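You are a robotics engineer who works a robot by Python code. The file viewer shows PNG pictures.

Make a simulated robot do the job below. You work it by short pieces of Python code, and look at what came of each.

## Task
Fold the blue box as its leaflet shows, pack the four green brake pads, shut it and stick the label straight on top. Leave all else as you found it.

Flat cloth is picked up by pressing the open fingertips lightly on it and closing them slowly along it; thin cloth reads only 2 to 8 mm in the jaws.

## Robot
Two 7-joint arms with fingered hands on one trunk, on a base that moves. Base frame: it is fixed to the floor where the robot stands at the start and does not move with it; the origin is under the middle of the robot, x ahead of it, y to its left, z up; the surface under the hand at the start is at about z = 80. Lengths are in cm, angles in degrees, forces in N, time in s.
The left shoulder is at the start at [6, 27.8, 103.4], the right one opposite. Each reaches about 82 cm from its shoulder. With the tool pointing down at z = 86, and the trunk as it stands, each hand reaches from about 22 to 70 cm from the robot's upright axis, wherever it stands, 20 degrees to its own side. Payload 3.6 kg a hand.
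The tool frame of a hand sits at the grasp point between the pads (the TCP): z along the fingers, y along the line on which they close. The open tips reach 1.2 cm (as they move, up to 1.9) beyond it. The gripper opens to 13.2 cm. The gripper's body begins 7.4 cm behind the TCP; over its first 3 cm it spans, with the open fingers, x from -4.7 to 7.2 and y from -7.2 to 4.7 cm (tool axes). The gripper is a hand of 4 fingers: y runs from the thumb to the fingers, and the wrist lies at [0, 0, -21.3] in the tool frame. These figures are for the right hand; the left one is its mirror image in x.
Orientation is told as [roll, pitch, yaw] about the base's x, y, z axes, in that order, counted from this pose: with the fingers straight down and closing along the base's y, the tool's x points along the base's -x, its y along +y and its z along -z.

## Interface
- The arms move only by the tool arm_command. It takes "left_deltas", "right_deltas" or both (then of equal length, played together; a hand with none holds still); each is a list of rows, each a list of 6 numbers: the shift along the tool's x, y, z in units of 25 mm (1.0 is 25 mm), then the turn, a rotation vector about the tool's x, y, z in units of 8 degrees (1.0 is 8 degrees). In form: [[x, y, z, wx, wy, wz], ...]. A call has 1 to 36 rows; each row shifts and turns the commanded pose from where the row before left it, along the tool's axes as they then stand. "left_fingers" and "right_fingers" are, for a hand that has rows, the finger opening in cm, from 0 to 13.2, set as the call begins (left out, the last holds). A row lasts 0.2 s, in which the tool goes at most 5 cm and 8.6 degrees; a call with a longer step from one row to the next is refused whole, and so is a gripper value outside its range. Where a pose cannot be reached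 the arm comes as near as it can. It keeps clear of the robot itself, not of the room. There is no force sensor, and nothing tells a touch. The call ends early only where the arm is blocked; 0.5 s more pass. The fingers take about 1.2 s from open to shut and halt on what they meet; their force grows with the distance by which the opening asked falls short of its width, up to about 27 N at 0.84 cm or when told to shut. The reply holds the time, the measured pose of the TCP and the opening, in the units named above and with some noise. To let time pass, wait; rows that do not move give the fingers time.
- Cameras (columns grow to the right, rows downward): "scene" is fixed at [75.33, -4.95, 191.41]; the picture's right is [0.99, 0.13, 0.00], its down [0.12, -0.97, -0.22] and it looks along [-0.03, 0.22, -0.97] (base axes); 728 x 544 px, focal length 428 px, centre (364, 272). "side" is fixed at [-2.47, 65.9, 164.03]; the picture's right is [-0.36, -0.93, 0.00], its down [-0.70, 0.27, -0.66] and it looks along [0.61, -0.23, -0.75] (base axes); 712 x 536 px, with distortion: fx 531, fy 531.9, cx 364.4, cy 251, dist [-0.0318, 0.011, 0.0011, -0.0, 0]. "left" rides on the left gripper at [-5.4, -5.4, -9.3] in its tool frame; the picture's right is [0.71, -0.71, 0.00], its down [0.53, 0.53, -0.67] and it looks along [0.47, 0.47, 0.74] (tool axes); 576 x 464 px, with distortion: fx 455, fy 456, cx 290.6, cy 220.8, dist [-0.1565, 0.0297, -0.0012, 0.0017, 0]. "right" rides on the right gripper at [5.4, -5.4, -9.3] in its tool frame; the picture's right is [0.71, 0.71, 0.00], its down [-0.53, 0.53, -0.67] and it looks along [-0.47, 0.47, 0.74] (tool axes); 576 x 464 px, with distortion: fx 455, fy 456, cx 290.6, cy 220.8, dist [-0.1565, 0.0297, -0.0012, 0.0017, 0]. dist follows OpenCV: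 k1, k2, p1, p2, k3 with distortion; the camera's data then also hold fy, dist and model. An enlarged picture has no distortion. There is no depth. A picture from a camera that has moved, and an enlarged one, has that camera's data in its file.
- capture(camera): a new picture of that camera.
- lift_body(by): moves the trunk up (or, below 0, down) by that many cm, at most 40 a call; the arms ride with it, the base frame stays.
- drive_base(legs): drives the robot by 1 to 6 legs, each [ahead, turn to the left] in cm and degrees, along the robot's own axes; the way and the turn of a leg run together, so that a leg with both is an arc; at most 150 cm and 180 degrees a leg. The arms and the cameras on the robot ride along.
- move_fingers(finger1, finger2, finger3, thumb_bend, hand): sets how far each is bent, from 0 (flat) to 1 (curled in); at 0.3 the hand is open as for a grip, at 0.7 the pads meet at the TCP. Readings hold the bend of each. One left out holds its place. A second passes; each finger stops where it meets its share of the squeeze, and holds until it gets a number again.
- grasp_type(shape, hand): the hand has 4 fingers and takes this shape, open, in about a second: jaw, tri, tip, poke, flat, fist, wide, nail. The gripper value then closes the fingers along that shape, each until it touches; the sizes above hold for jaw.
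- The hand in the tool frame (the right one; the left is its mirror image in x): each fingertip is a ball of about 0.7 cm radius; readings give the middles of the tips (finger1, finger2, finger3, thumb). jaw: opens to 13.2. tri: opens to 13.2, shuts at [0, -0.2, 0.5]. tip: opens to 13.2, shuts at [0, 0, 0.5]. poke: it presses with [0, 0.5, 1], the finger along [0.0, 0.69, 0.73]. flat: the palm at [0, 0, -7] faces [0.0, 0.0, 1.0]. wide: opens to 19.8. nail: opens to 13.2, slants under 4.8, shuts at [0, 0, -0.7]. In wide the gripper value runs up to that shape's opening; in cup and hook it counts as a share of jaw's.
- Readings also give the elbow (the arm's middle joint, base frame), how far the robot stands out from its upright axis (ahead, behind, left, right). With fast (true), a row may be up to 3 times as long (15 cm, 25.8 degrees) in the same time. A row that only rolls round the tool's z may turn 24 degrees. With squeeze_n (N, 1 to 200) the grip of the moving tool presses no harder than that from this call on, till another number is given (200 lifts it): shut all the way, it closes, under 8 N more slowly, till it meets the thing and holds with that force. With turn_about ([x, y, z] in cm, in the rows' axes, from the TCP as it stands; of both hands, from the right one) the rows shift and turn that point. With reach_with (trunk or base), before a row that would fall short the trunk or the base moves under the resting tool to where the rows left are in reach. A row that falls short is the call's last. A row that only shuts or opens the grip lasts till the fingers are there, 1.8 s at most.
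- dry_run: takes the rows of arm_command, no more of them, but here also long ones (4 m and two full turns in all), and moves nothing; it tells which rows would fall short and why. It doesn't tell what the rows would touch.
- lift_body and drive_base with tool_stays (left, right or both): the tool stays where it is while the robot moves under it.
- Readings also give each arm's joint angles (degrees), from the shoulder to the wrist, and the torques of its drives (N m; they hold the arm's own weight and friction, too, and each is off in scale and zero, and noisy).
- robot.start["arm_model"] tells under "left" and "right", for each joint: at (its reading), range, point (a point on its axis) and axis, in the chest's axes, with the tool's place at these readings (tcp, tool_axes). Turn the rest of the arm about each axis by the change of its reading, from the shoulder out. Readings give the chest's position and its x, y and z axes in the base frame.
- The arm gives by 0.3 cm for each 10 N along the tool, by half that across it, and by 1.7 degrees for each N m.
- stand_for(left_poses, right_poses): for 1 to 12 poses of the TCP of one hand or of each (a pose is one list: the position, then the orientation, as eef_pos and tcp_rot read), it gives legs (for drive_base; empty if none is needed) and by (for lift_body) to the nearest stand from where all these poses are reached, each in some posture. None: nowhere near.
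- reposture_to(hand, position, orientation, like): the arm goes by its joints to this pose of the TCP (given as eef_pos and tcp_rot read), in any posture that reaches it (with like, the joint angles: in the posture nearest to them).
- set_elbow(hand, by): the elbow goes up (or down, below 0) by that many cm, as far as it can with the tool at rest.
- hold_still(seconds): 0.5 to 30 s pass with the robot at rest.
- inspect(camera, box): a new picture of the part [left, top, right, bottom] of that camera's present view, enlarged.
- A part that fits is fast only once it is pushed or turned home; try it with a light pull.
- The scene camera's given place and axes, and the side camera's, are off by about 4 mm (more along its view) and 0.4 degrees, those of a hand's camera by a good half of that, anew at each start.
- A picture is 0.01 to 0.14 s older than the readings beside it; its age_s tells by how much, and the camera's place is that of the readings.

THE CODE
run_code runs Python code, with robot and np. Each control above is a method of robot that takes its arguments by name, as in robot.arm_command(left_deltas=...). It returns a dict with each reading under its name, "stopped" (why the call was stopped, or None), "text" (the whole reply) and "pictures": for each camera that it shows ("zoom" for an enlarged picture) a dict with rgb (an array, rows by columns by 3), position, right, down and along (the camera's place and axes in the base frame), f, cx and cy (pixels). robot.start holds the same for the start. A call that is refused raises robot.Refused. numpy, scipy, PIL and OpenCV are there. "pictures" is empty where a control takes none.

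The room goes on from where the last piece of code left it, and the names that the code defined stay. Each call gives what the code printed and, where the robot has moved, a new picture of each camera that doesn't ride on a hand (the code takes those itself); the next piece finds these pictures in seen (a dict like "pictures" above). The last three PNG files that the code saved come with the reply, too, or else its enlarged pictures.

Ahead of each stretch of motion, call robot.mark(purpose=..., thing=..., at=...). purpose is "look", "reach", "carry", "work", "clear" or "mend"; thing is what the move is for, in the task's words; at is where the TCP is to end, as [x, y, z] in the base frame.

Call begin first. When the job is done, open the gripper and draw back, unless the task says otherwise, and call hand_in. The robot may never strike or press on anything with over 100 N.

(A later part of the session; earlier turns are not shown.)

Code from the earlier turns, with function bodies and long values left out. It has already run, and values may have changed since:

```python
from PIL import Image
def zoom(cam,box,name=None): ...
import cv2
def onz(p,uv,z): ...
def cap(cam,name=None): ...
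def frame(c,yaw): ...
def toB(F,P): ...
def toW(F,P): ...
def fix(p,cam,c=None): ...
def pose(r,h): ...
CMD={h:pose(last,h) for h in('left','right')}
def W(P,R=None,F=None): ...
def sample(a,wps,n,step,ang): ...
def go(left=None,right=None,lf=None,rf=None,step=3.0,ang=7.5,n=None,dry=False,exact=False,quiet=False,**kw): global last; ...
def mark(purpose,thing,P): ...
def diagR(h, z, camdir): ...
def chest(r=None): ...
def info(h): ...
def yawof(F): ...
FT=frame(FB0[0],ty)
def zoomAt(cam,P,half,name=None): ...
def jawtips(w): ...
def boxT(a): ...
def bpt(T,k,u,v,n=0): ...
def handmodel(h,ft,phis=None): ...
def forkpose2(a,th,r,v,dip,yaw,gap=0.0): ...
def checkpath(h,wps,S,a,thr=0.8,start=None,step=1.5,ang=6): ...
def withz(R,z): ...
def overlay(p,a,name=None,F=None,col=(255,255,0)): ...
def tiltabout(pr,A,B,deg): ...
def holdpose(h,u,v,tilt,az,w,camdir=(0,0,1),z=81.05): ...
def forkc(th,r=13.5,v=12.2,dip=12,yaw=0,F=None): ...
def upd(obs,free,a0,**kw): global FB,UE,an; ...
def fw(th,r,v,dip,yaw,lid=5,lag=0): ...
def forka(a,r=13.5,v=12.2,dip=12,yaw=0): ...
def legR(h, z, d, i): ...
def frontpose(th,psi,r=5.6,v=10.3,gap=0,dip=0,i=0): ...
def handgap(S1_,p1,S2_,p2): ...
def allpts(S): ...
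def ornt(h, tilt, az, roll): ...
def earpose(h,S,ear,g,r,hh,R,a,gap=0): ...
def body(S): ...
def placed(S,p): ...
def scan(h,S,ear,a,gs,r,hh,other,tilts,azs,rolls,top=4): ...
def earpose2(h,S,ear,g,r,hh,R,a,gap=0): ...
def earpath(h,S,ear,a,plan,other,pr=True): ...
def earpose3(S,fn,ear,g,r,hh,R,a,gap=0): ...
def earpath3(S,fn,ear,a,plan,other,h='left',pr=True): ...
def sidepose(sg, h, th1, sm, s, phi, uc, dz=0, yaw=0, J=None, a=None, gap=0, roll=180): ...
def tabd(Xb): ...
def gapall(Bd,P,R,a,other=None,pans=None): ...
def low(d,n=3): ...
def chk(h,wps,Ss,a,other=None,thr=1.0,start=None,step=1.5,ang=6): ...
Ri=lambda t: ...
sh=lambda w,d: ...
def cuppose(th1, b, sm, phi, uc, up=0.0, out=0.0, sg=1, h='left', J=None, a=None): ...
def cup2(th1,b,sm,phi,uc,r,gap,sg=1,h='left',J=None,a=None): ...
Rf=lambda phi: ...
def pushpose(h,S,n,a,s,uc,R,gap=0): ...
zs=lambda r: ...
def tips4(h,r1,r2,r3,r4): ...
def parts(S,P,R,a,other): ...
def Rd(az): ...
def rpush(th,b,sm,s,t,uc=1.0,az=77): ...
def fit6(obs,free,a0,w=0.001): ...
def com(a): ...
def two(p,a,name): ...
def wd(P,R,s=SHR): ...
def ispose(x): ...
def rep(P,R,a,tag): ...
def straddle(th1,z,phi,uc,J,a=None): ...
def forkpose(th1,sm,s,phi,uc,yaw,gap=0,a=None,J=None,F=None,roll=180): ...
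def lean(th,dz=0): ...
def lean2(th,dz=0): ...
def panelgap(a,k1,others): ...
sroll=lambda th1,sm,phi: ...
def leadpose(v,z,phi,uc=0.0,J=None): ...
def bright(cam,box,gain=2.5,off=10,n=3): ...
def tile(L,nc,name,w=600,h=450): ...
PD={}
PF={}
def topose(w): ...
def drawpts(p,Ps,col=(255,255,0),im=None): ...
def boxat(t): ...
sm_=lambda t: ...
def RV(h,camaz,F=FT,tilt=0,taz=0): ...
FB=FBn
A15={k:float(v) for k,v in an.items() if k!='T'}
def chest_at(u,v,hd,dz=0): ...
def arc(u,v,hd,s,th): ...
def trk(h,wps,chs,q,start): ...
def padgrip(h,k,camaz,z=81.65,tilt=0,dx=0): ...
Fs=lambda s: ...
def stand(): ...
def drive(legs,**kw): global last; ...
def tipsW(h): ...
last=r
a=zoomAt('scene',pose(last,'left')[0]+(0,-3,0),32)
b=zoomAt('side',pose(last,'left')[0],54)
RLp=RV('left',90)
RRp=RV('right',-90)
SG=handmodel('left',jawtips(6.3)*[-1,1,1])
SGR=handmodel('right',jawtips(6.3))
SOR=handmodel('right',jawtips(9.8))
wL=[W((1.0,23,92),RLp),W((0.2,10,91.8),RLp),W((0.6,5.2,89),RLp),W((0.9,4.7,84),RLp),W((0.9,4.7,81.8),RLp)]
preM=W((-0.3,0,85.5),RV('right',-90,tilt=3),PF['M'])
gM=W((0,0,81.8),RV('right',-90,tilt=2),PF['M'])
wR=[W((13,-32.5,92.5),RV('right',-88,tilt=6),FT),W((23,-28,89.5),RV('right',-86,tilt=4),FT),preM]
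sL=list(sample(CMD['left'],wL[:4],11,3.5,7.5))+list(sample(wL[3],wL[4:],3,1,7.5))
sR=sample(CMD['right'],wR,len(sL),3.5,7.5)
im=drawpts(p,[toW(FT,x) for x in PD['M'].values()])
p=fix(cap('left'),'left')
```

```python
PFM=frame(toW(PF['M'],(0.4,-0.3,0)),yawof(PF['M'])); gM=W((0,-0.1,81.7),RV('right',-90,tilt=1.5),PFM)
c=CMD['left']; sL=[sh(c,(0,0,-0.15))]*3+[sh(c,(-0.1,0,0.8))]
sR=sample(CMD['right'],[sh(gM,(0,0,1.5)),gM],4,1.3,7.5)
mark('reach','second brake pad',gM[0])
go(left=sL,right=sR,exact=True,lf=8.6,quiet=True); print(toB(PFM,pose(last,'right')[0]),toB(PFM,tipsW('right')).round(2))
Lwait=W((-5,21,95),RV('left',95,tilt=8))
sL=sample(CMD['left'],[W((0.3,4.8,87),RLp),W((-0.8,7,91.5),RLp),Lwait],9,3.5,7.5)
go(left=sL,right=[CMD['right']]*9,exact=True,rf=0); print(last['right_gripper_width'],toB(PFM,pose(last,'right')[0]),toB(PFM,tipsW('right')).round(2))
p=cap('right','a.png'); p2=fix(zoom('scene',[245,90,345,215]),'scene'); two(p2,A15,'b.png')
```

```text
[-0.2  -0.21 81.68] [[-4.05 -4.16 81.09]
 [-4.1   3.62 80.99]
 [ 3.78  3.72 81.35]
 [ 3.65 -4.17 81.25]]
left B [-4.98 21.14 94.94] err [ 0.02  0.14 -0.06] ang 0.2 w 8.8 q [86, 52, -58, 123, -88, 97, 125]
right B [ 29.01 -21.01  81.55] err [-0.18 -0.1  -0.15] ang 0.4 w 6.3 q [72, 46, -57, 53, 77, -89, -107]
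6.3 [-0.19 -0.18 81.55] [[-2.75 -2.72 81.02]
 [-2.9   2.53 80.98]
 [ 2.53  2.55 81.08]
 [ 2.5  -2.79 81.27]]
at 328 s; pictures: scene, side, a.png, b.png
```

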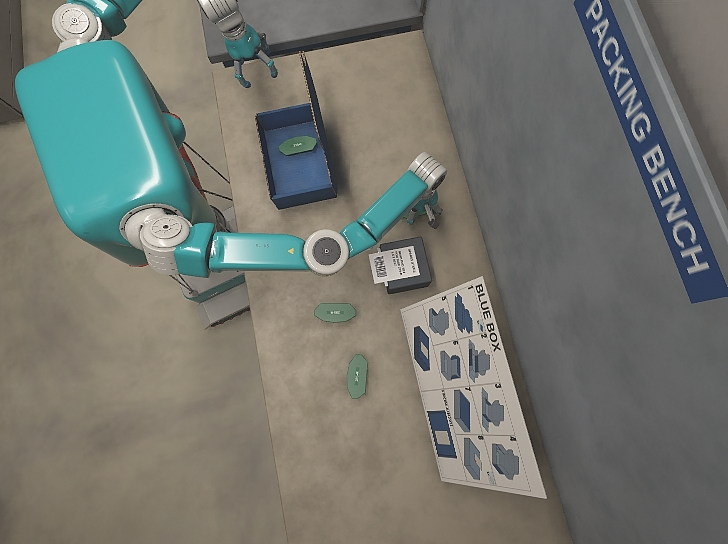

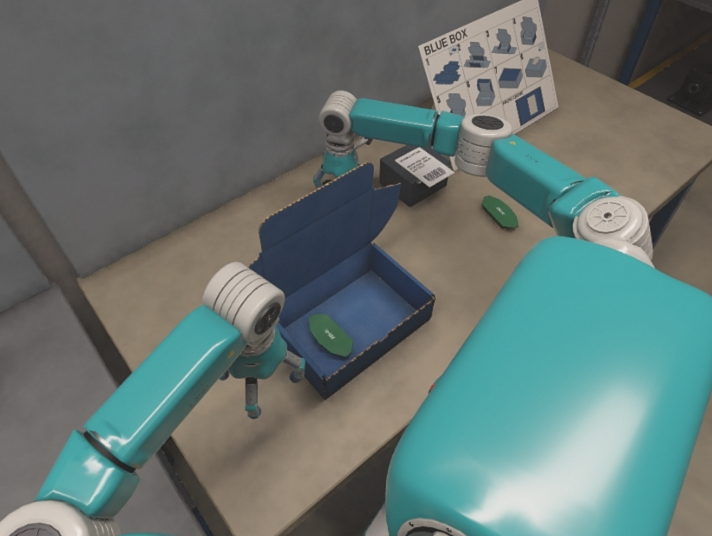

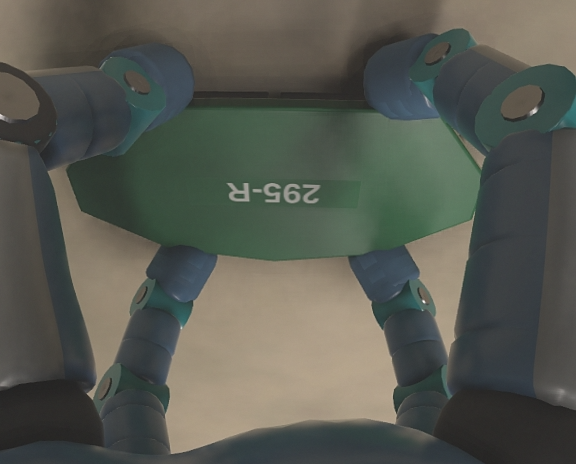

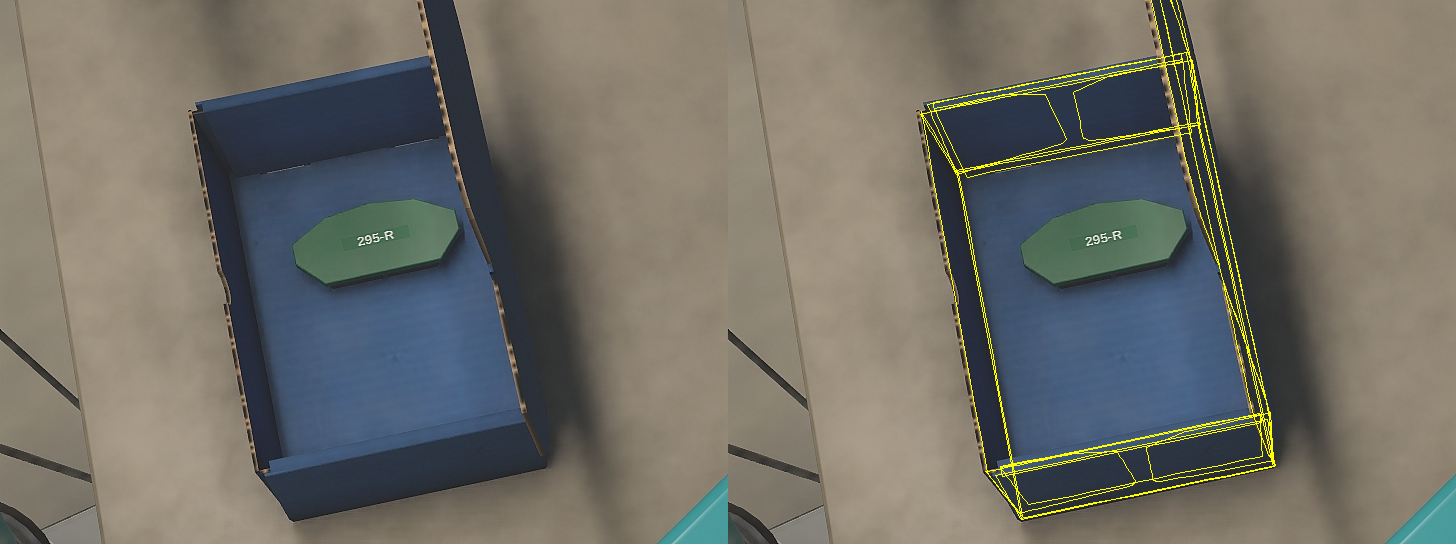

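```python
print('pad1',toB(FB,onz(p2,(376,238),81.95)))
wR=[sh(gM,(-0.3,0,2.0)),W((21,-29.5,88.5),RV('right',-87,tilt=1),FT),W((8,-33.5,92),RRp,FT),W((0.5,-30,92.3),RRp,FT),W((0.2,-15,92),RRp),W((0.4,-6.5,90.5),RRp),W((0.7,-4.5,85),RRp)]
pl=W((0.7,-4.5,81.7),RRp)
chk('right',wR[1:],[SGR],A15,None,thr=0.6,start=wR[0]); trk('right',wR+[pl],chest(),np.array(last['right_joint angles']),CMD['right'])
sR=list(sample(CMD['right'],wR[:1],2,1,7.5))+list(sample(wR[0],wR[1:],17,4,7.5))+list(sample(wR[-1],[pl],3,1.2,7.5))
r=go(right=sR,exact=True,dry=True)
if 'every row' in r['text']:
    mark('carry','second brake pad into the box',pl[0]); go(right=sR,exact=True); info('right')
    p=fix(cap('right'),'right'); two(p,A15,'b.png')
```

```text
pad1 [ 0.57  4.47 81.95]
  31 / 36 [ 0.4  -6.64 90.52] [(0.56, 'tuck'), (1.9, 'lid')]
  32 / 36 [ 0.47 -6.04 89.22] [(0.31, 'tuck'), (1.93, 'lid')]
  33 / 36 [ 0.55 -5.52 87.81] [(0.29, 'tuck'), (1.96, 'lid')]
  34 / 36 [ 0.62 -5.01 86.41] [(0.32, 'tuck'), (1.97, 'lid')]
  35 / 36 [ 0.7 -4.5 85. ] [(0.35, 'tuck'), (1.22, 'lid')]
right worst (0.29, 'tuck')
right [ 27.3 -27.1  83.7] q [  74.   47.  -56.   55.   78.  -91. -106.] err 0.0 sh [-29. -34. 108.] elbow [  1. -41. 104.] wrist [ 27. -27. 105.] d 55.9
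right [ 21.  -29.5  88.5] q [ 70.  61. -52.  80.  83. -97. -92.] err 0.0 sh [-29. -34. 108.] elbow [ -1. -48. 106.] wrist [ 21. -30. 110.] d 49.6
right [  8.  -33.5  92. ] q [ 60.  82. -45. 115.  96. -97. -74.] err 0.0 sh [-29. -34. 108.] elbow [ -8. -57. 110.] wrist [  8. -34. 113.] d 37.3
right [  0.5 -30.   92.3] q [ 61.  83. -43. 131.  99. -96. -57.] err 0.0 sh [-29. -34. 108.] elbow [ -8. -57. 110.] wrist [  0. -30. 114.] d 30.2
right [ -1.5 -21.3  92. ] q [  71.   64.  -50.  131.   96. -101.  -40.] err 0.0 sh [-29. -34. 108.] elbow [ -2. -50. 108.] wrist [ -1. -21. 113.] d 30.4
right [ -1.3 -12.8  90.5] q [  77.   48.  -56.  121.   91. -101.  -33.] err 0.0 sh [-29. -34. 108.] elbow [  2. -41. 106.] wrist [ -1. -13. 112.] d 34.6
right [ -1.  -10.8  85. ] q [ 73.  43. -62. 118.  82. -97. -34.] err 0.0 sh [-29. -34. 108.] elbow [  2. -39. 103.] wrist [ -1. -11. 106.] d 36.0
right [ -1.  -10.8  81.7] q [ 70.  42. -65. 117.  78. -95. -35.] err 0.0 sh [-29. -34. 108.] elbow [  1. -40. 101.] wrist [ -1. -11. 103.] d 36.3
22 rows; every row is in reach
right fingertips at the last pose, as now bent (base frame): [[49.8, 41.6, 81.2], [47.9, 46.5, 81.2], [53.0, 48.3, 81.2], [54.7, 43.3, 81.3]]
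left B [-5.04 21.24 94.94] err [-0.04  0.24 -0.06] ang 0.2 w 8.8 q [86, 52, -58, 123, -88, 97, 125]
right B [ 0.69 -4.68 81.93] err [-0.01 -0.18  0.23] ang 0.2 w 6.3 q [71, 43, -66, 118, 79, -94, -35]
right tips [[-1.89, -7.2, 81.43], [-2.02, -1.96, 81.42], [3.41, -1.95, 81.42], [3.36, -7.29, 81.59]] tool [[3.61, 0.04, 0.49], [-0.01, 3.84, 0.5], [-3.85, 0.0, 0.52], [-0.04, -3.74, 0.35]] tq [11.17, 3.14, 3.53, 2.76, 0.05, 0.35, 0.01]
at 333 s; pictures: scene, side, b.png
```

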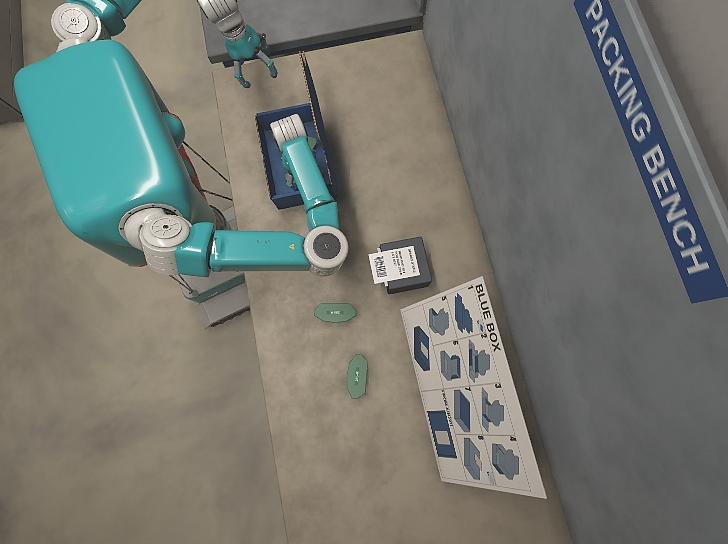

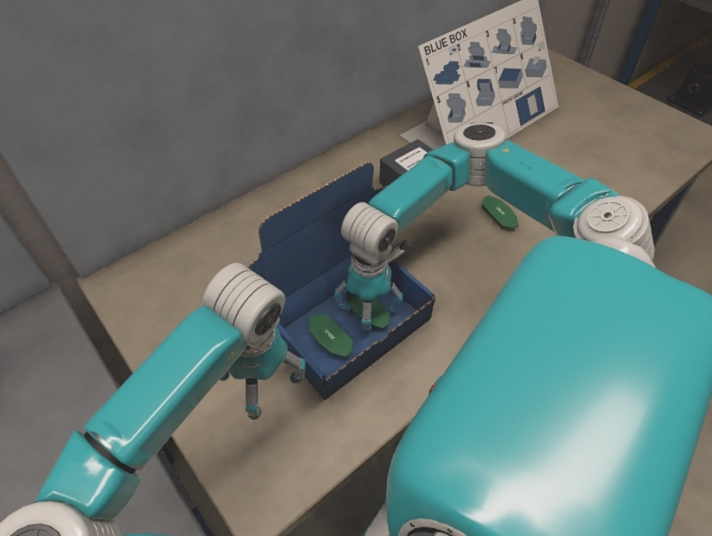

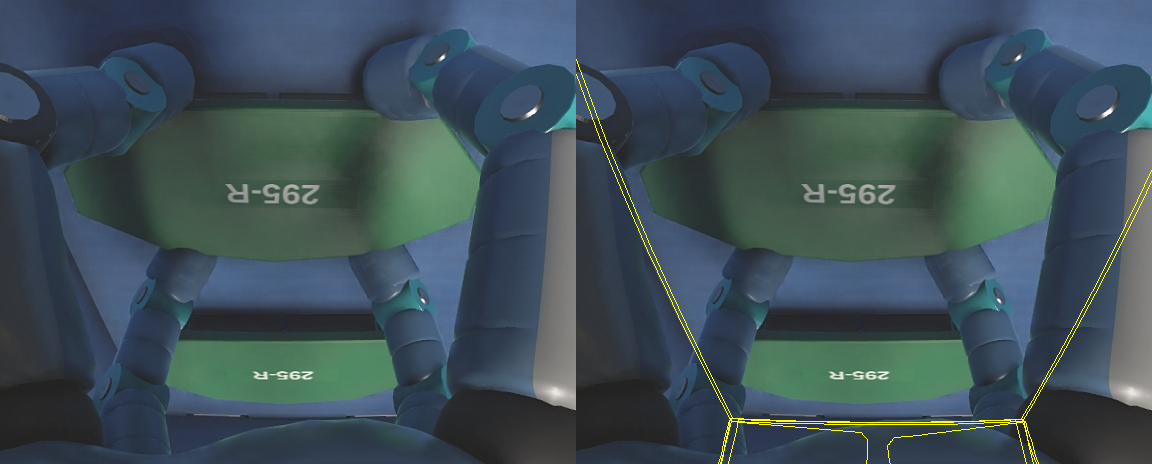

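```python
c=CMD['right']; mark('clear','second brake pad',toW(FB,(0,-8,92)))
s0=[sh(c,(0,0,-0.12))]*3+[sh(c,(-0.1,0,0.8))]
preR1=W((0,0,85.5),RV('right',90),PF['R1'])
wR=[W((0.3,-4.8,87),RRp),W((-0.3,-8,91.3),RRp),W((-0.5,-18,91.5),RV('right',-93)),W((-0.8,-42,89),RV('right',-101),FT),preR1]
SO2=handmodel('right',jawtips(9.4)); chk('right',wR,[SO2],A15,None,thr=0.3); trk('right',wR,chest(),np.array(last['right_joint angles']),CMD['right'])
mark('reach','third brake pad',preR1[0])
go(right=s0+list(sample(s0[-1],wR,14,4,7.5)),exact=True,rf=9.4)
pR=fix(cap('right'),'right'); im=drawpts(pR,[toW(FT,x) for x in PD['R1'].values()]); Image.fromarray(cv2.resize(im,None,fx=1.5,fy=1.5)).save('a.png')
p2=fix(zoom('scene',[245,90,345,215]),'scene'); two(p2,A15,'b.png')
```

```text
right worst (0.6, 'tuck')
right [ -1.4 -11.1  87. ] q [ 76.  45. -62. 119.  86. -97. -33.] err 0.0 sh [-29. -33. 109.] elbow [  2. -40. 105.] wrist [ -1. -11. 108.] d 35.4
right [ -2.  -14.3  91.3] q [  78.   51.  -57.  124.   93. -100.  -33.] err 0.0 sh [-29. -33. 109.] elbow [  1. -43. 107.] wrist [ -2. -14. 113.] d 33.2
right [ -2.1 -24.3  91.5] q [ 69.  72. -50. 135.  97. -97. -41.] err 0.0 sh [-29. -34. 108.] elbow [ -4. -53. 109.] wrist [ -2. -24. 113.] d 28.6
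right [ -0.8 -42.   89. ] q [ 50. 111. -52. 132. 102. -73. -72.] err 0.0 sh [-29. -34. 108.] elbow [-20. -62. 118.] wrist [ -1. -42. 110.] d 29.7
right [ -0.3 -50.1  85.5] q [ 44. 118. -62. 124. 103. -61. -88.] err 0.0 sh [-29. -34. 108.] elbow [-23. -62. 120.] wrist [ -0. -50. 107.] d 33.3
left B [-5.04 21.25 94.94] err [-0.04  0.25 -0.06] ang 0.2 w 8.8 q [85, 52, -59, 123, -89, 96, 125]
right B [  1.24 -43.75  85.56] err [-0.05  0.04  0.06] ang 0.1 w 9.4 q [38, 119, -57, 124, 104, -59, -89]
at 337 s; pictures: scene, side, a.png, b.png
```

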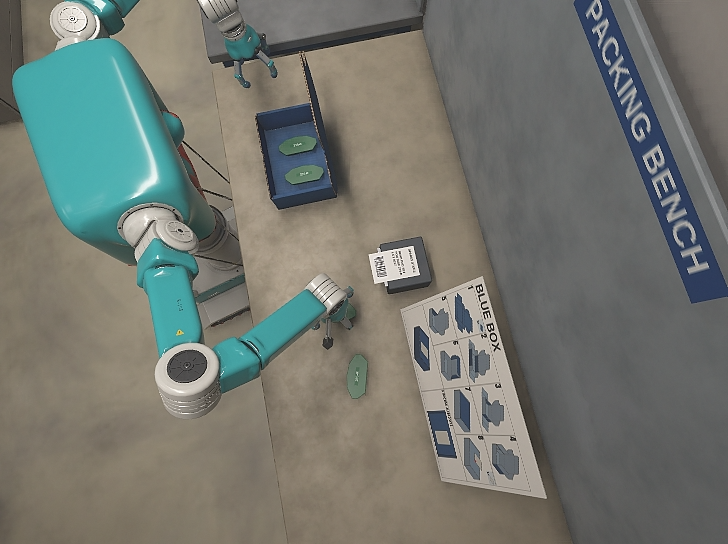

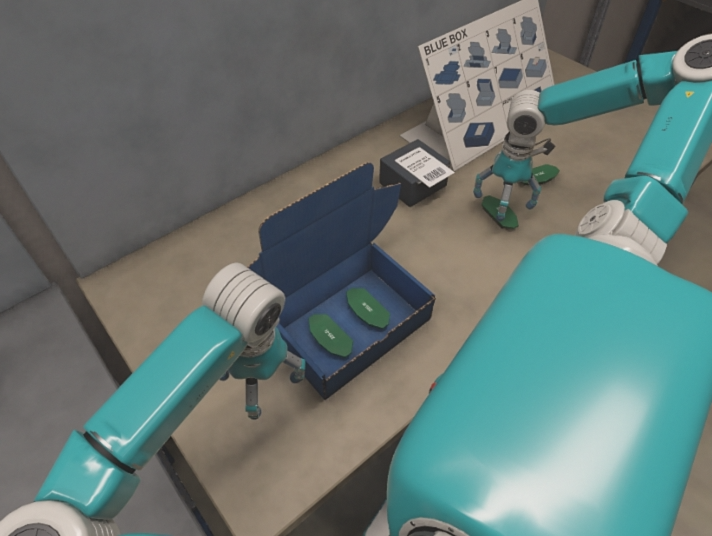

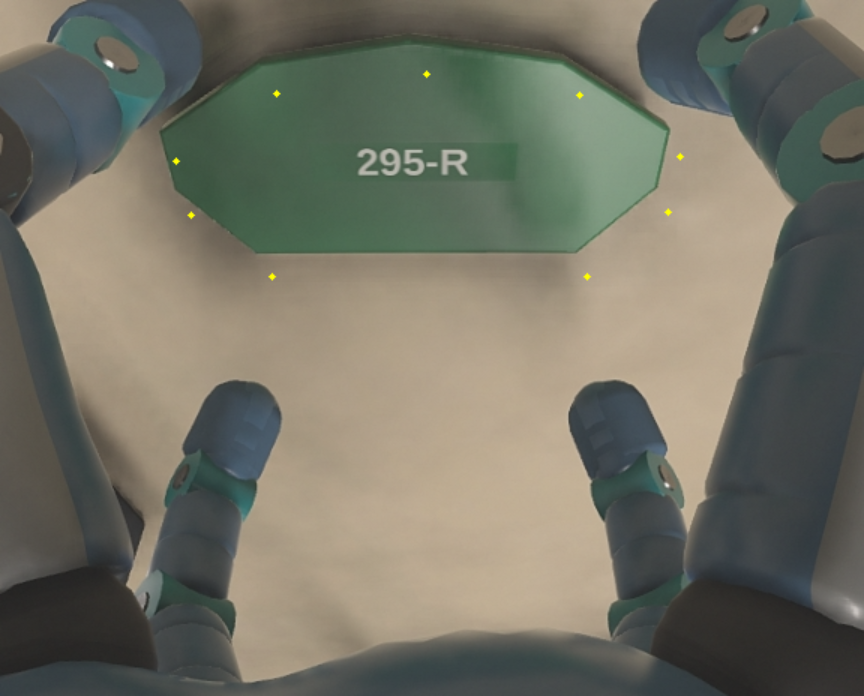

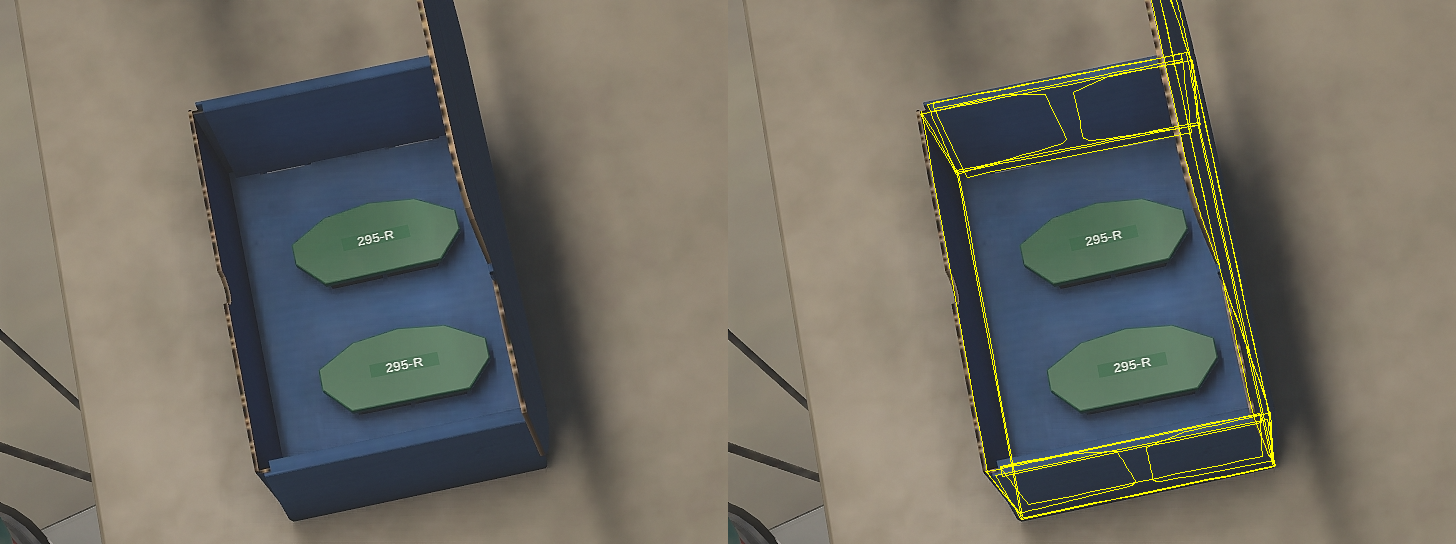

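```python
c2=toB(FB,onz(p2,(404,365),81.95)); print('pad2',c2)
PFR=frame(toW(PF['R1'],(-0.25,0.3,0)),yawof(PF['R1'])); g=W((0,-0.1,81.65),RV('right',90),PFR)
mark('reach','third brake pad',g[0])
go(right=[sh(g,(0,0,1.5)),g],step=1.3,quiet=True); print(toB(PFR,pose(last,'right')[0]))
last=robot.arm_command(right_deltas=[[0]*6],right_fingers=0); zg=pose(last,'right')[0][2]; print(last['right_gripper_width'],toB(PFR,pose(last,'right')[0]),toB(PFR,tipsW('right')).round(2))
cap('right','a.png');
```

```text
pad2 [ 0.7  -4.55 81.95]
[ 0.14 -0.04 81.8 ]
6.29 [ 0.14 -0.02 81.77] [[ 2.73  2.62 81.3 ]
 [ 2.73 -2.62 81.24]
 [-2.5  -2.78 81.31]
 [-2.54  2.6  81.3 ]]
at 340 s; pictures: scene, side, a.png
```

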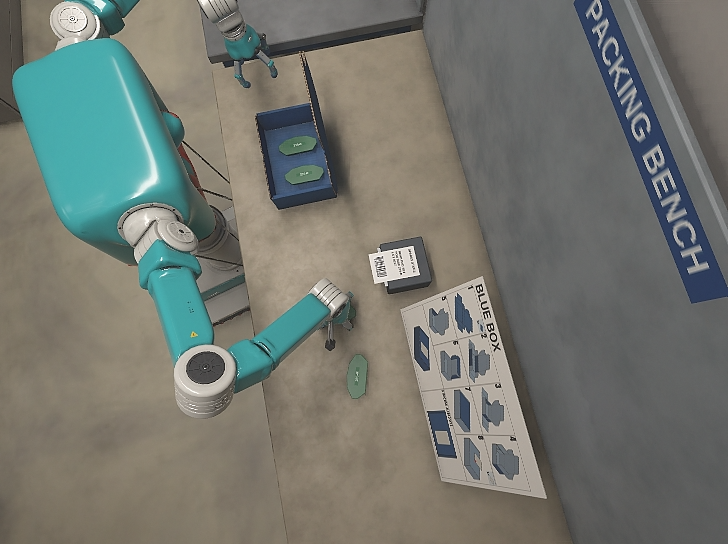

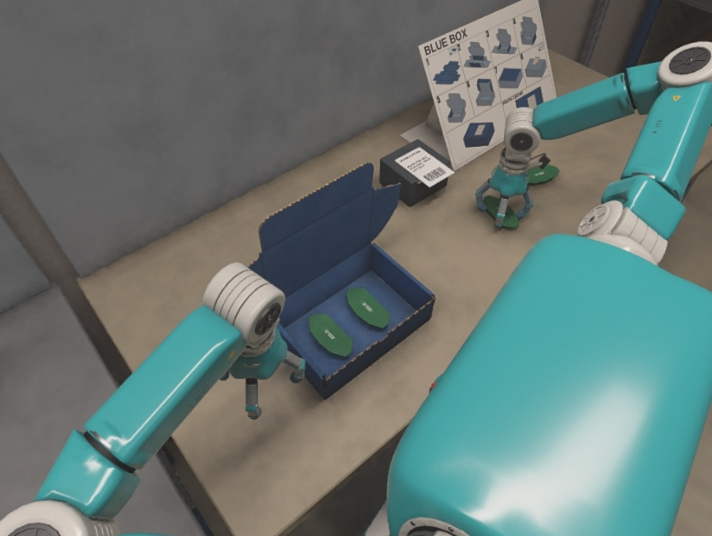

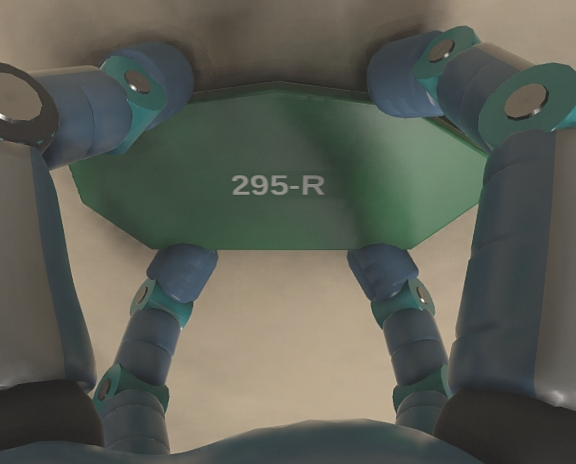

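```python
wR=[sh(g,(0,0,2.2)),W((-0.6,-40,89.5),RV('right',-99),FT),W((0,-19,92),RV('right',-92)),W((0.3,-8,91.6),RRp),W((0.7,-4.6,88),RRp),W((0.8,-4.3,85.8),RRp)]
pl=W((0.8,-4.3,83.5),RRp)
sR=list(sample(CMD['right'],wR[:1],2,1,7.5))+list(sample(wR[0],wR[1:],13,4,7.5))+list(sample(wR[-1],[pl],3,1.2,7.5))
mark('carry','third brake pad into the box',pl[0]); go(right=sR,exact=True); info('right')
p=fix(cap('right'),'right'); two(p,A15,'b.png'); zoom('side',[330,270,410,340],'a.png');
```

```text
left B [-5.01 21.25 94.97] err [-0.01  0.25 -0.03] ang 0.2 w 8.8 q [86, 52, -58, 123, -88, 97, 125]
right B [ 0.76 -4.46 83.66] err [-0.04 -0.16  0.16] ang 0.3 w 6.28 q [73, 43, -64, 117, 81, -96, -35]
right tips [[-1.81, -7.12, 83.19], [-1.86, -1.76, 83.25], [3.39, -1.69, 83.2], [3.45, -7.07, 83.18]] tool [[3.7, -0.04, 0.48], [-0.07, 3.76, 0.42], [-3.82, 0.08, 0.45], [-0.04, -3.75, 0.47]] tq [12.3, 3.87, 5.26, 3.4, 0.14, -0.11, 0.01]
at 344 s; pictures: scene, side, b.png, a.png
```

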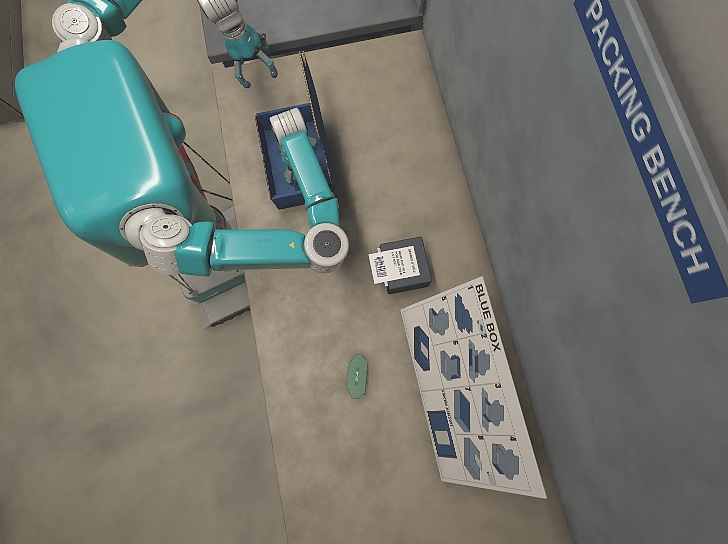

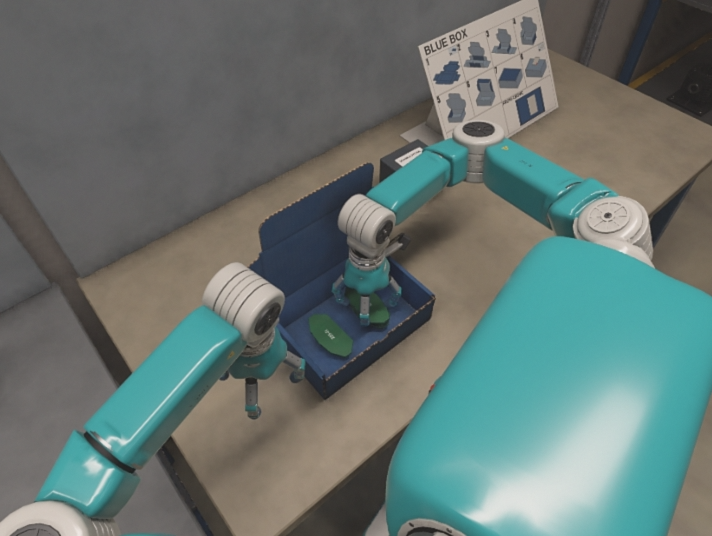

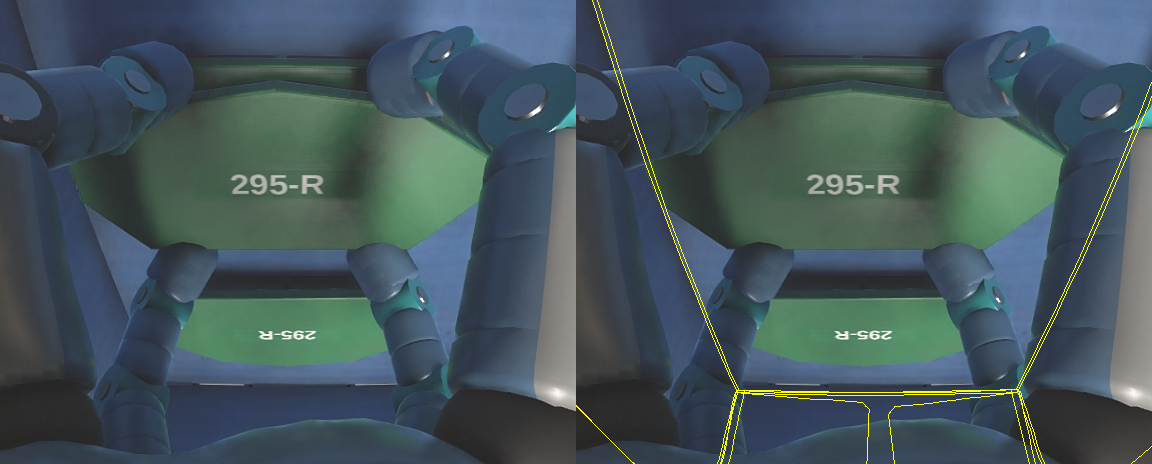

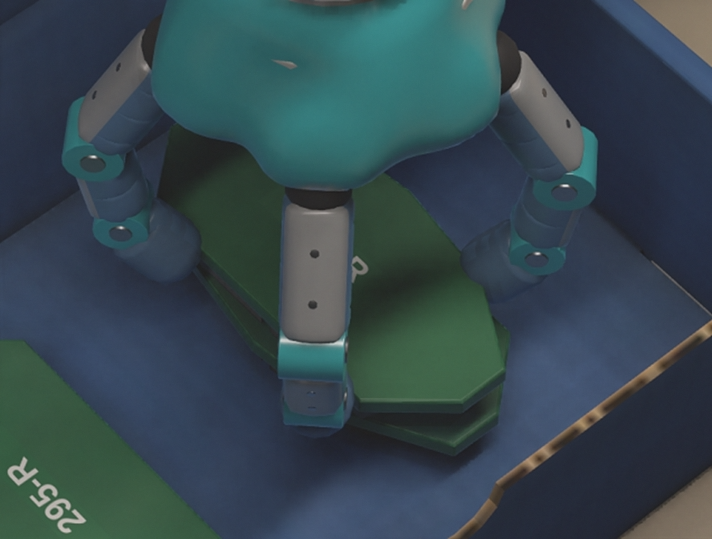

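```python
q0=np.array(last['right_joint angles'])
for ca in (-90,180):
    pre=W((0,0,85.5),RV('right',ca),PF['R2']); print('cam',ca)
    trk('right',[W((-0.3,-8,91.3),RRp),W((-0.5,-19,91.5),RV('right',-90+(ca==-90)*10)),pre],chest(),q0,CMD['right'])
def flapR(h,T,k,zdir,camside):
    # zdir, camside in the flat blank's axes (u,v,n)
    M=T[k][:3,:3]; return diagR(h,M@np.array(zdir,float)/np.linalg.norm(zdir),M@np.array(camside,float))
def wingpose(h,a,gam,lid,inc,lag=0,hh=11.0,d=5.0,cam='out'):
    sg=1 if h=='left' else -1; n='L' if sg>0 else 'R'; a=dict(a,lid=lid); a['wing'+n]=gam; P=bpt(boxT(a),'wing'+n,15.62+hh,sg*(11.43+d))
    b=dict(a); b['wing'+n]=gam-lag; i=np.radians(inc); z=(-np.sin(i),-sg*np.cos(i),0)
    R=flapR(h,boxT(b),'wing'+n,z,(0,0,-1) if cam=='out' else (np.cos(i),-sg*np.sin(i),0)); return P-0.3*R[:,2],R,a
C3=chest_at(-52,-6.3,0)
for cam in('out','up'):
  for h in('left','right'):
    print(cam,h); q=np.array(last[h+'_joint angles']); st=CMD[h]
    ws=[W(*wingpose(h,A15,g_,l_,i_,lg,cam=cam)[:2]) for g_,l_,i_,lg in((0,7,40,0),(50,7,40,5),(98,7,40,15),(98,38,55,15))]
    trk(h,ws,C3,q,st)
```

```text
cam -90
right [ -2.  -14.3  91.3] q [  77.   51.  -56.  124.   93. -100.  -33.] err 0.0 sh [-29. -33. 108.] elbow [  1. -43. 107.] wrist [ -2. -14. 113.] d 33.2
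right [ -2.1 -25.3  91.5] q [ 67.  74. -48. 135.  98. -97. -55.] err 0.0 sh [-29. -34. 108.] elbow [ -5. -54. 109.] wrist [ -2. -25. 113.] d 28.4
right [  1.8 -66.6  85.5] q [  48.  121.  -78.  116.   90.  -54. -172.] err 9.6 sh [-29. -34. 108.] elbow [-24. -62. 120.] wrist [ -1. -57. 104.] d 37.0
cam 180
right [ -2.  -14.3  91.3] q [  77.   51.  -56.  124.   93. -100.  -33.] err 0.0 sh [-29. -33. 108.] elbow [  1. -43. 107.] wrist [ -2. -14. 113.] d 33.2
right [ -2.1 -25.3  91.5] q [ 67.  74. -49. 135.  98. -96. -45.] err 0.0 sh [-29. -34. 108.] elbow [ -5. -54. 109.] wrist [ -2. -25. 113.] d 28.4
right [  1.8 -66.6  85.5] q [  42.  119.  -73.   94.  118.  -60. -122.] err 0.0 sh [-29. -34. 107.] elbow [-24. -62. 120.] wrist [  2. -67. 107.] d 45.2
out left
left [ 5.8 10.4 98.8] q [ 69.  49. -37.  73. -68.  79. -13.] err 0.0 sh [-47.  22. 108.] elbow [-20.  38. 104.] wrist [  5.  27. 112.] d 51.7
left [ 1.9  8.5 98.5] q [  58.   59.  -37.  117. -115.   60.   66.] err 0.0 sh [-47.  22. 108.] elbow [-25.  43. 102.] wrist [-11.  20. 111.] d 36.2
left [ 0.7  4.5 98.4] q [  67.   38.  -47.  123. -151.  100.  113.] err 0.0 sh [-47.  22. 108.] elbow [-19.  33. 100.] wrist [-17.   6. 111.] d 33.8
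left [-4.   4.5 93.8] q [  99.   43. -103.  135. -164.   96.  162.] err 0.0 sh [-46.  21. 109.] elbow [-17.  31. 114.] wrist [-24.   6. 101.] d 28.5
out right
right [  5.9 -22.9  98.8] q [  60.   39.  -16.   87.   90.  -90. -172.] err 6.0 sh [-47. -34. 108.] elbow [-21. -48.  98.] wrist [ -0. -37. 114.] d 47.4
right [  1.9 -21.1  98.5] q [  49.   41.  -18.  116.   58.  -78. -126.] err 2.2 sh [-47. -34. 108.] elbow [-25. -51.  93.] wrist [-11. -33. 111.] d 36.8
right [  0.7 -17.   98.4] q [  57.   25.  -33.  122.   17. -106.  -85.] err 0.0 sh [-47. -34. 108.] elbow [-21. -41.  93.] wrist [-16. -19. 111.] d 34.2
right [ -3.9 -17.1  93.8] q [ 46.  29. -50. 134. -10. -99. -78.] err 0.0 sh [-47. -34. 108.] elbow [-25. -44.  88.] wrist [-24. -19. 101.] d 28.9
up left
left [ 5.8 10.4 98.8] q [ 123.   53. -147.   92.   48.   43.  172.] err 8.7 sh [-47.  21. 110.] elbow [-22.  34. 125.] wrist [ -1.  27. 106.] d 46.0
left [ 1.9  8.5 98.5] q [ 139.   56. -147.  117.  140.   11.  122.] err 7.1 sh [-47.  21. 110.] elbow [-27.  33. 131.] wrist [-11.  20. 111.] d 36.3
left [ 0.7  4.5 98.4] q [ 136.   46. -147.  119.  164.   29.  127.] err 12.4 sh [-47.  21. 110.] elbow [-24.  29. 131.] wrist [-12.  16. 108.] d 35.7
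left [-4.   4.5 93.8] q [ 38.  21. -43. 134. 164.  97.   1.] err 11.8 sh [-47.  22. 107.] elbow [-28.  29.  84.] wrist [-24.   6. 101.] d 29.0
up right
right [  5.9 -22.9  98.8] q [ 72.  50. -43.  72. 116. -77.  74.] err 0.0 sh [-47. -34. 108.] elbow [-21. -51. 105.] wrist [  5. -39. 112.] d 52.1
right [  1.9 -21.1  98.5] q [ 63.  63. -44. 117.  67. -54. 157.] err 0.0 sh [-47. -34. 108.] elbow [-25. -57. 104.] wrist [-11. -33. 111.] d 36.5
right [  0.7 -17.   98.4] q [  51.   14.  -25.  122.    7. -109.  172.] err 0.0 sh [-47. -34. 108.] elbow [-22. -37.  89.] wrist [-16. -19. 111.] d 34.3
right [ -3.9 -17.1  93.8] q [ 33.  15. -38. 133. -19. -93. 172.] err 0.0 sh [-48. -34. 107.] elbow [-30. -39.  82.] wrist [-24. -19. 101.] d 29.2
at 344 s; pictures: none, as the robot has not moved
```

```python
c=CMD['right']; s0=[c]*3+[sh(c,(-0.1,0,0.8))]
preR2=W((0,0,85.5),RV('right',180),PF['R2'])
wR=[W((0.3,-4.8,88),RRp),W((-0.3,-8,91.3),RRp),W((-0.3,-19,91.5),RV('right',-93)),W((1.2,-58,89),RV('right',-105),FT),preR2]
mark('reach','fourth brake pad',preR2[0])
go(right=s0+list(sample(s0[-1],wR,17,4.2,7.5)),exact=True,rf=9.4)
pR=fix(cap('right'),'right'); im=drawpts(pR,[toW(FT,x) for x in PD['R2'].values()]); Image.fromarray(cv2.resize(im,None,fx=1.5,fy=1.5)).save('a.png')
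p2=fix(zoom('scene',[245,90,345,215]),'scene'); two(p2,A15,'b.png')
```

```text
left B [-5.04 21.24 94.94] err [-0.04  0.24 -0.06] ang 0.2 w 8.8 q [85, 52, -59, 123, -88, 97, 125]
right B [  3.49 -60.42  85.56] err [ 0.18 -0.12  0.06] ang 0.2 w 9.38 q [39, 120, -71, 94, 119, -59, -122]
at 350 s; pictures: scene, side, a.png, b.png
```

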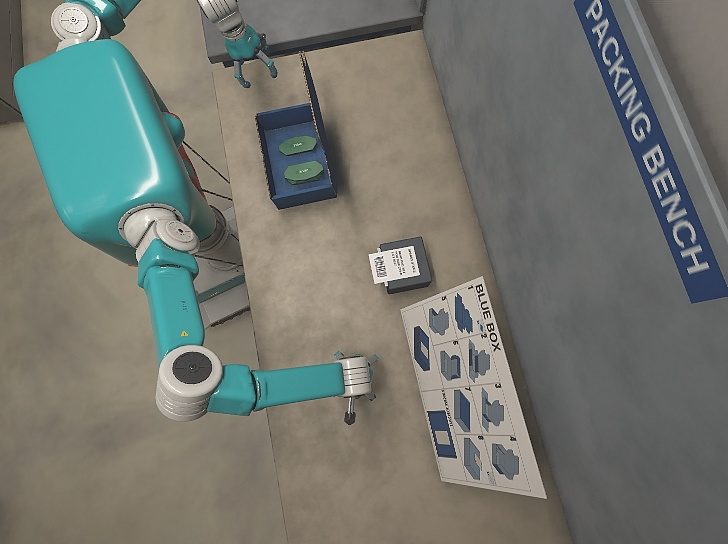

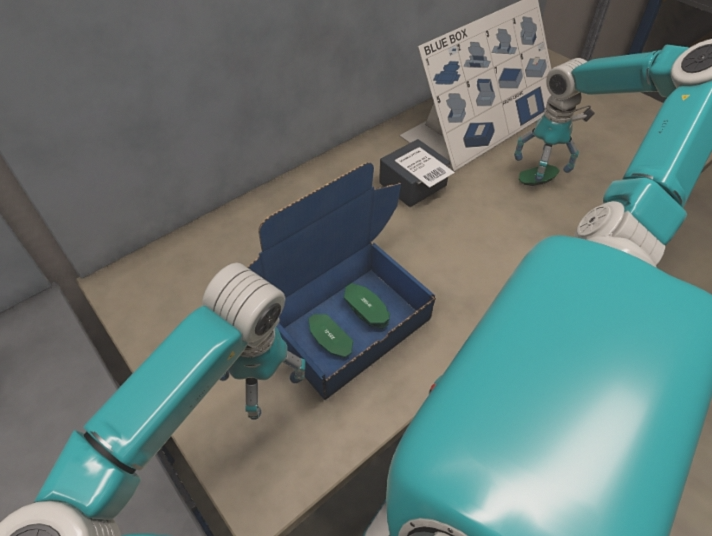

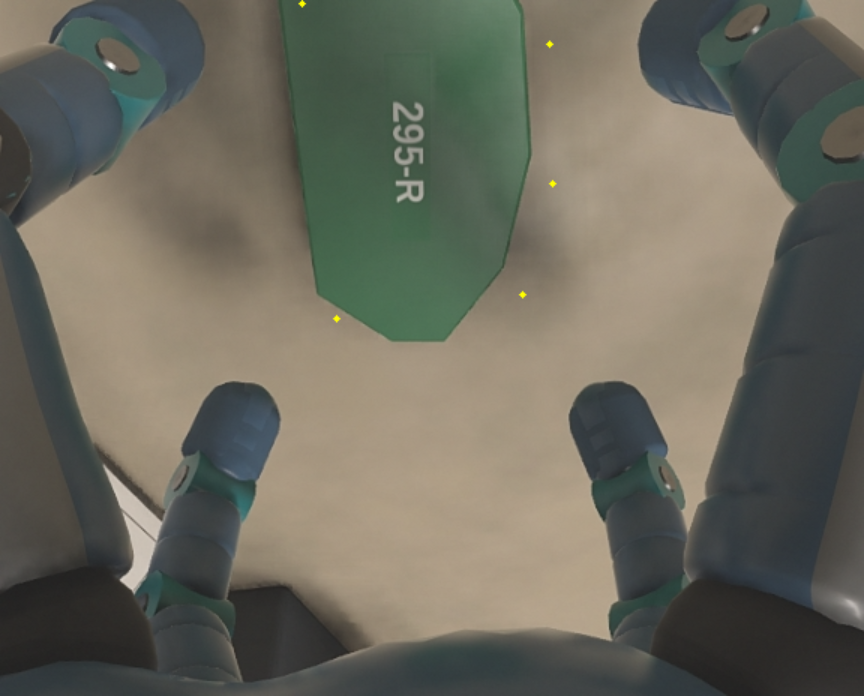

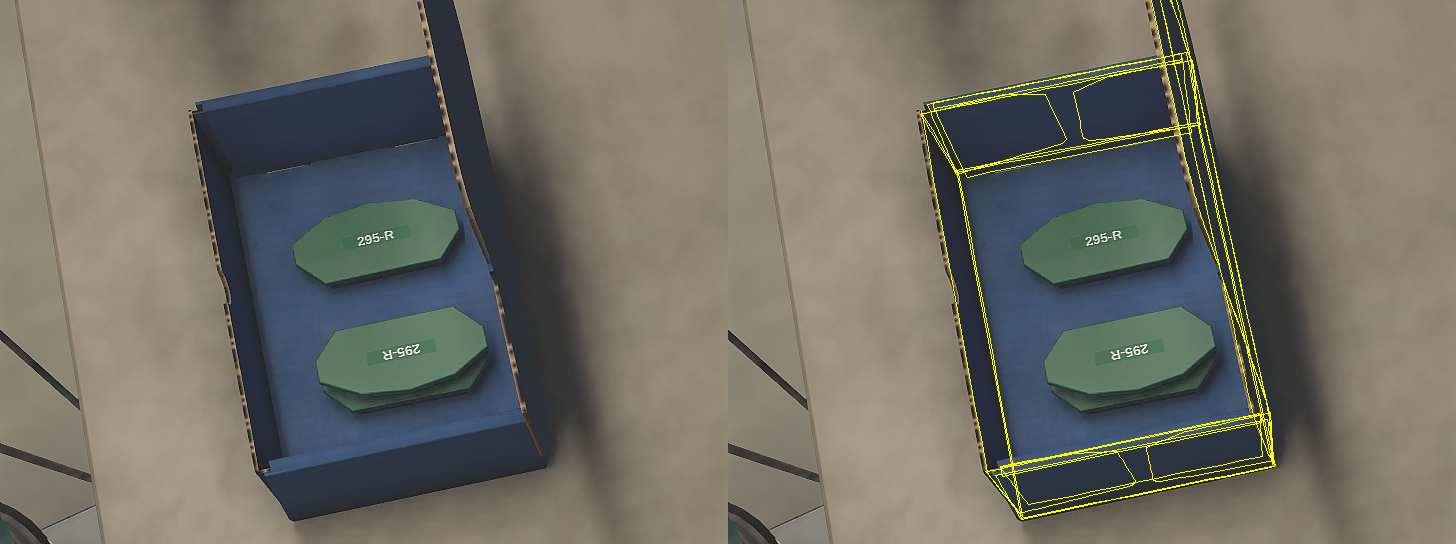

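```python
PFR=frame(toW(PF['R2'],(-0.3,-0.35,0)),yawof(PF['R2'])); g=W((0.1,0,81.6),RV('right',180),PFR)
mark('reach','fourth brake pad',g[0])
go(right=[sh(g,(0,0,1.5)),g],step=1.3,quiet=True); print(toB(PFR,pose(last,'right')[0]))
last=robot.arm_command(right_deltas=[[0]*6],right_fingers=0); zg=pose(last,'right')[0][2]; print(last['right_gripper_width'],toB(PFR,pose(last,'right')[0]),toB(PFR,tipsW('right')).round(2))
pG=fix(cap('right','a.png'),'right')
if 5.8<last['right_gripper_width']<6.8:
    hvR=W((-3,-33,92),RV('right',-172),FT); wR=[W((0.5,-56,89),RV('right',-128),FT),hvR]
    q=trk('right',wR,chest(),np.array(last['right_joint angles']),CMD['right'])
    C3=chest_at(-51.6,-8.5,1.3); q=trk('right',[hvR,W((0.2,-4,91.5),RV('right',180)),W((0.6,4.6,83.6),RV('right',180))],C3,q,hvR)
    mark('carry','fourth brake pad into the box',toW(FB,(0.6,4.6,83.6)))
    s0=list(sample(CMD['right'],[sh(g,(0,0,2.2))],2,1.2,7.5)); go(right=s0+list(sample(s0[-1],wR,11,4,7.5)),exact=True)
    cap('right','b.png')
```

```text
[ 0.05 -0.15 81.7 ]
6.35 [ 0.08 -0.11 81.63] [[-2.53  2.51 81.2 ]
 [ 2.72  2.49 81.27]
 [ 2.75 -2.85 81.23]
 [-2.61 -2.84 81.29]]
right [  0.5 -56.   89. ] q [ 40. 125. -60. 115. 113. -62. -80.] err 0.0 sh [-30. -34. 107.] elbow [-25. -61. 123.] wrist [  0. -56. 110.] d 37.4
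right [ -3. -33.  92.] q [ 57.  94. -42. 139. 102. -89.  22.] err 0.0 sh [-29. -34. 108.] elbow [-13. -60. 113.] wrist [ -3. -33. 113.] d 26.7
right [ -3. -33.  92.] q [  76.   59.  -56.  100.   90. -100.    4.] err 0.0 sh [-46. -36. 108.] elbow [-21. -55. 108.] wrist [ -3. -33. 113.] d 43.2
right [ -1.5 -10.3  91.5] q [ 90.  24. -62.  75.  85. -99.  24.] err 0.0 sh [-46. -36. 109.] elbow [-14. -36. 108.] wrist [ -1. -10. 113.] d 51.2
right [-1.1 -1.7 83.6] q [ 89.   5. -68.  53.  80. -91.  19.] err 0.0 sh [-46. -36. 109.] elbow [-16. -26. 105.] wrist [ -1.  -2. 105.] d 56.3
left B [-5.02 21.23 94.93] err [-0.02  0.23 -0.07] ang 0.2 w 8.8 q [85, 52, -59, 123, -88, 97, 125]
right B [ -1.42 -26.67  91.99] err [-0.05  0.04 -0.01] ang 0.6 w 6.35 q [54, 93, -38, 139, 102, -91, 23]
at 357 s; pictures: scene, side, a.png, b.png
```

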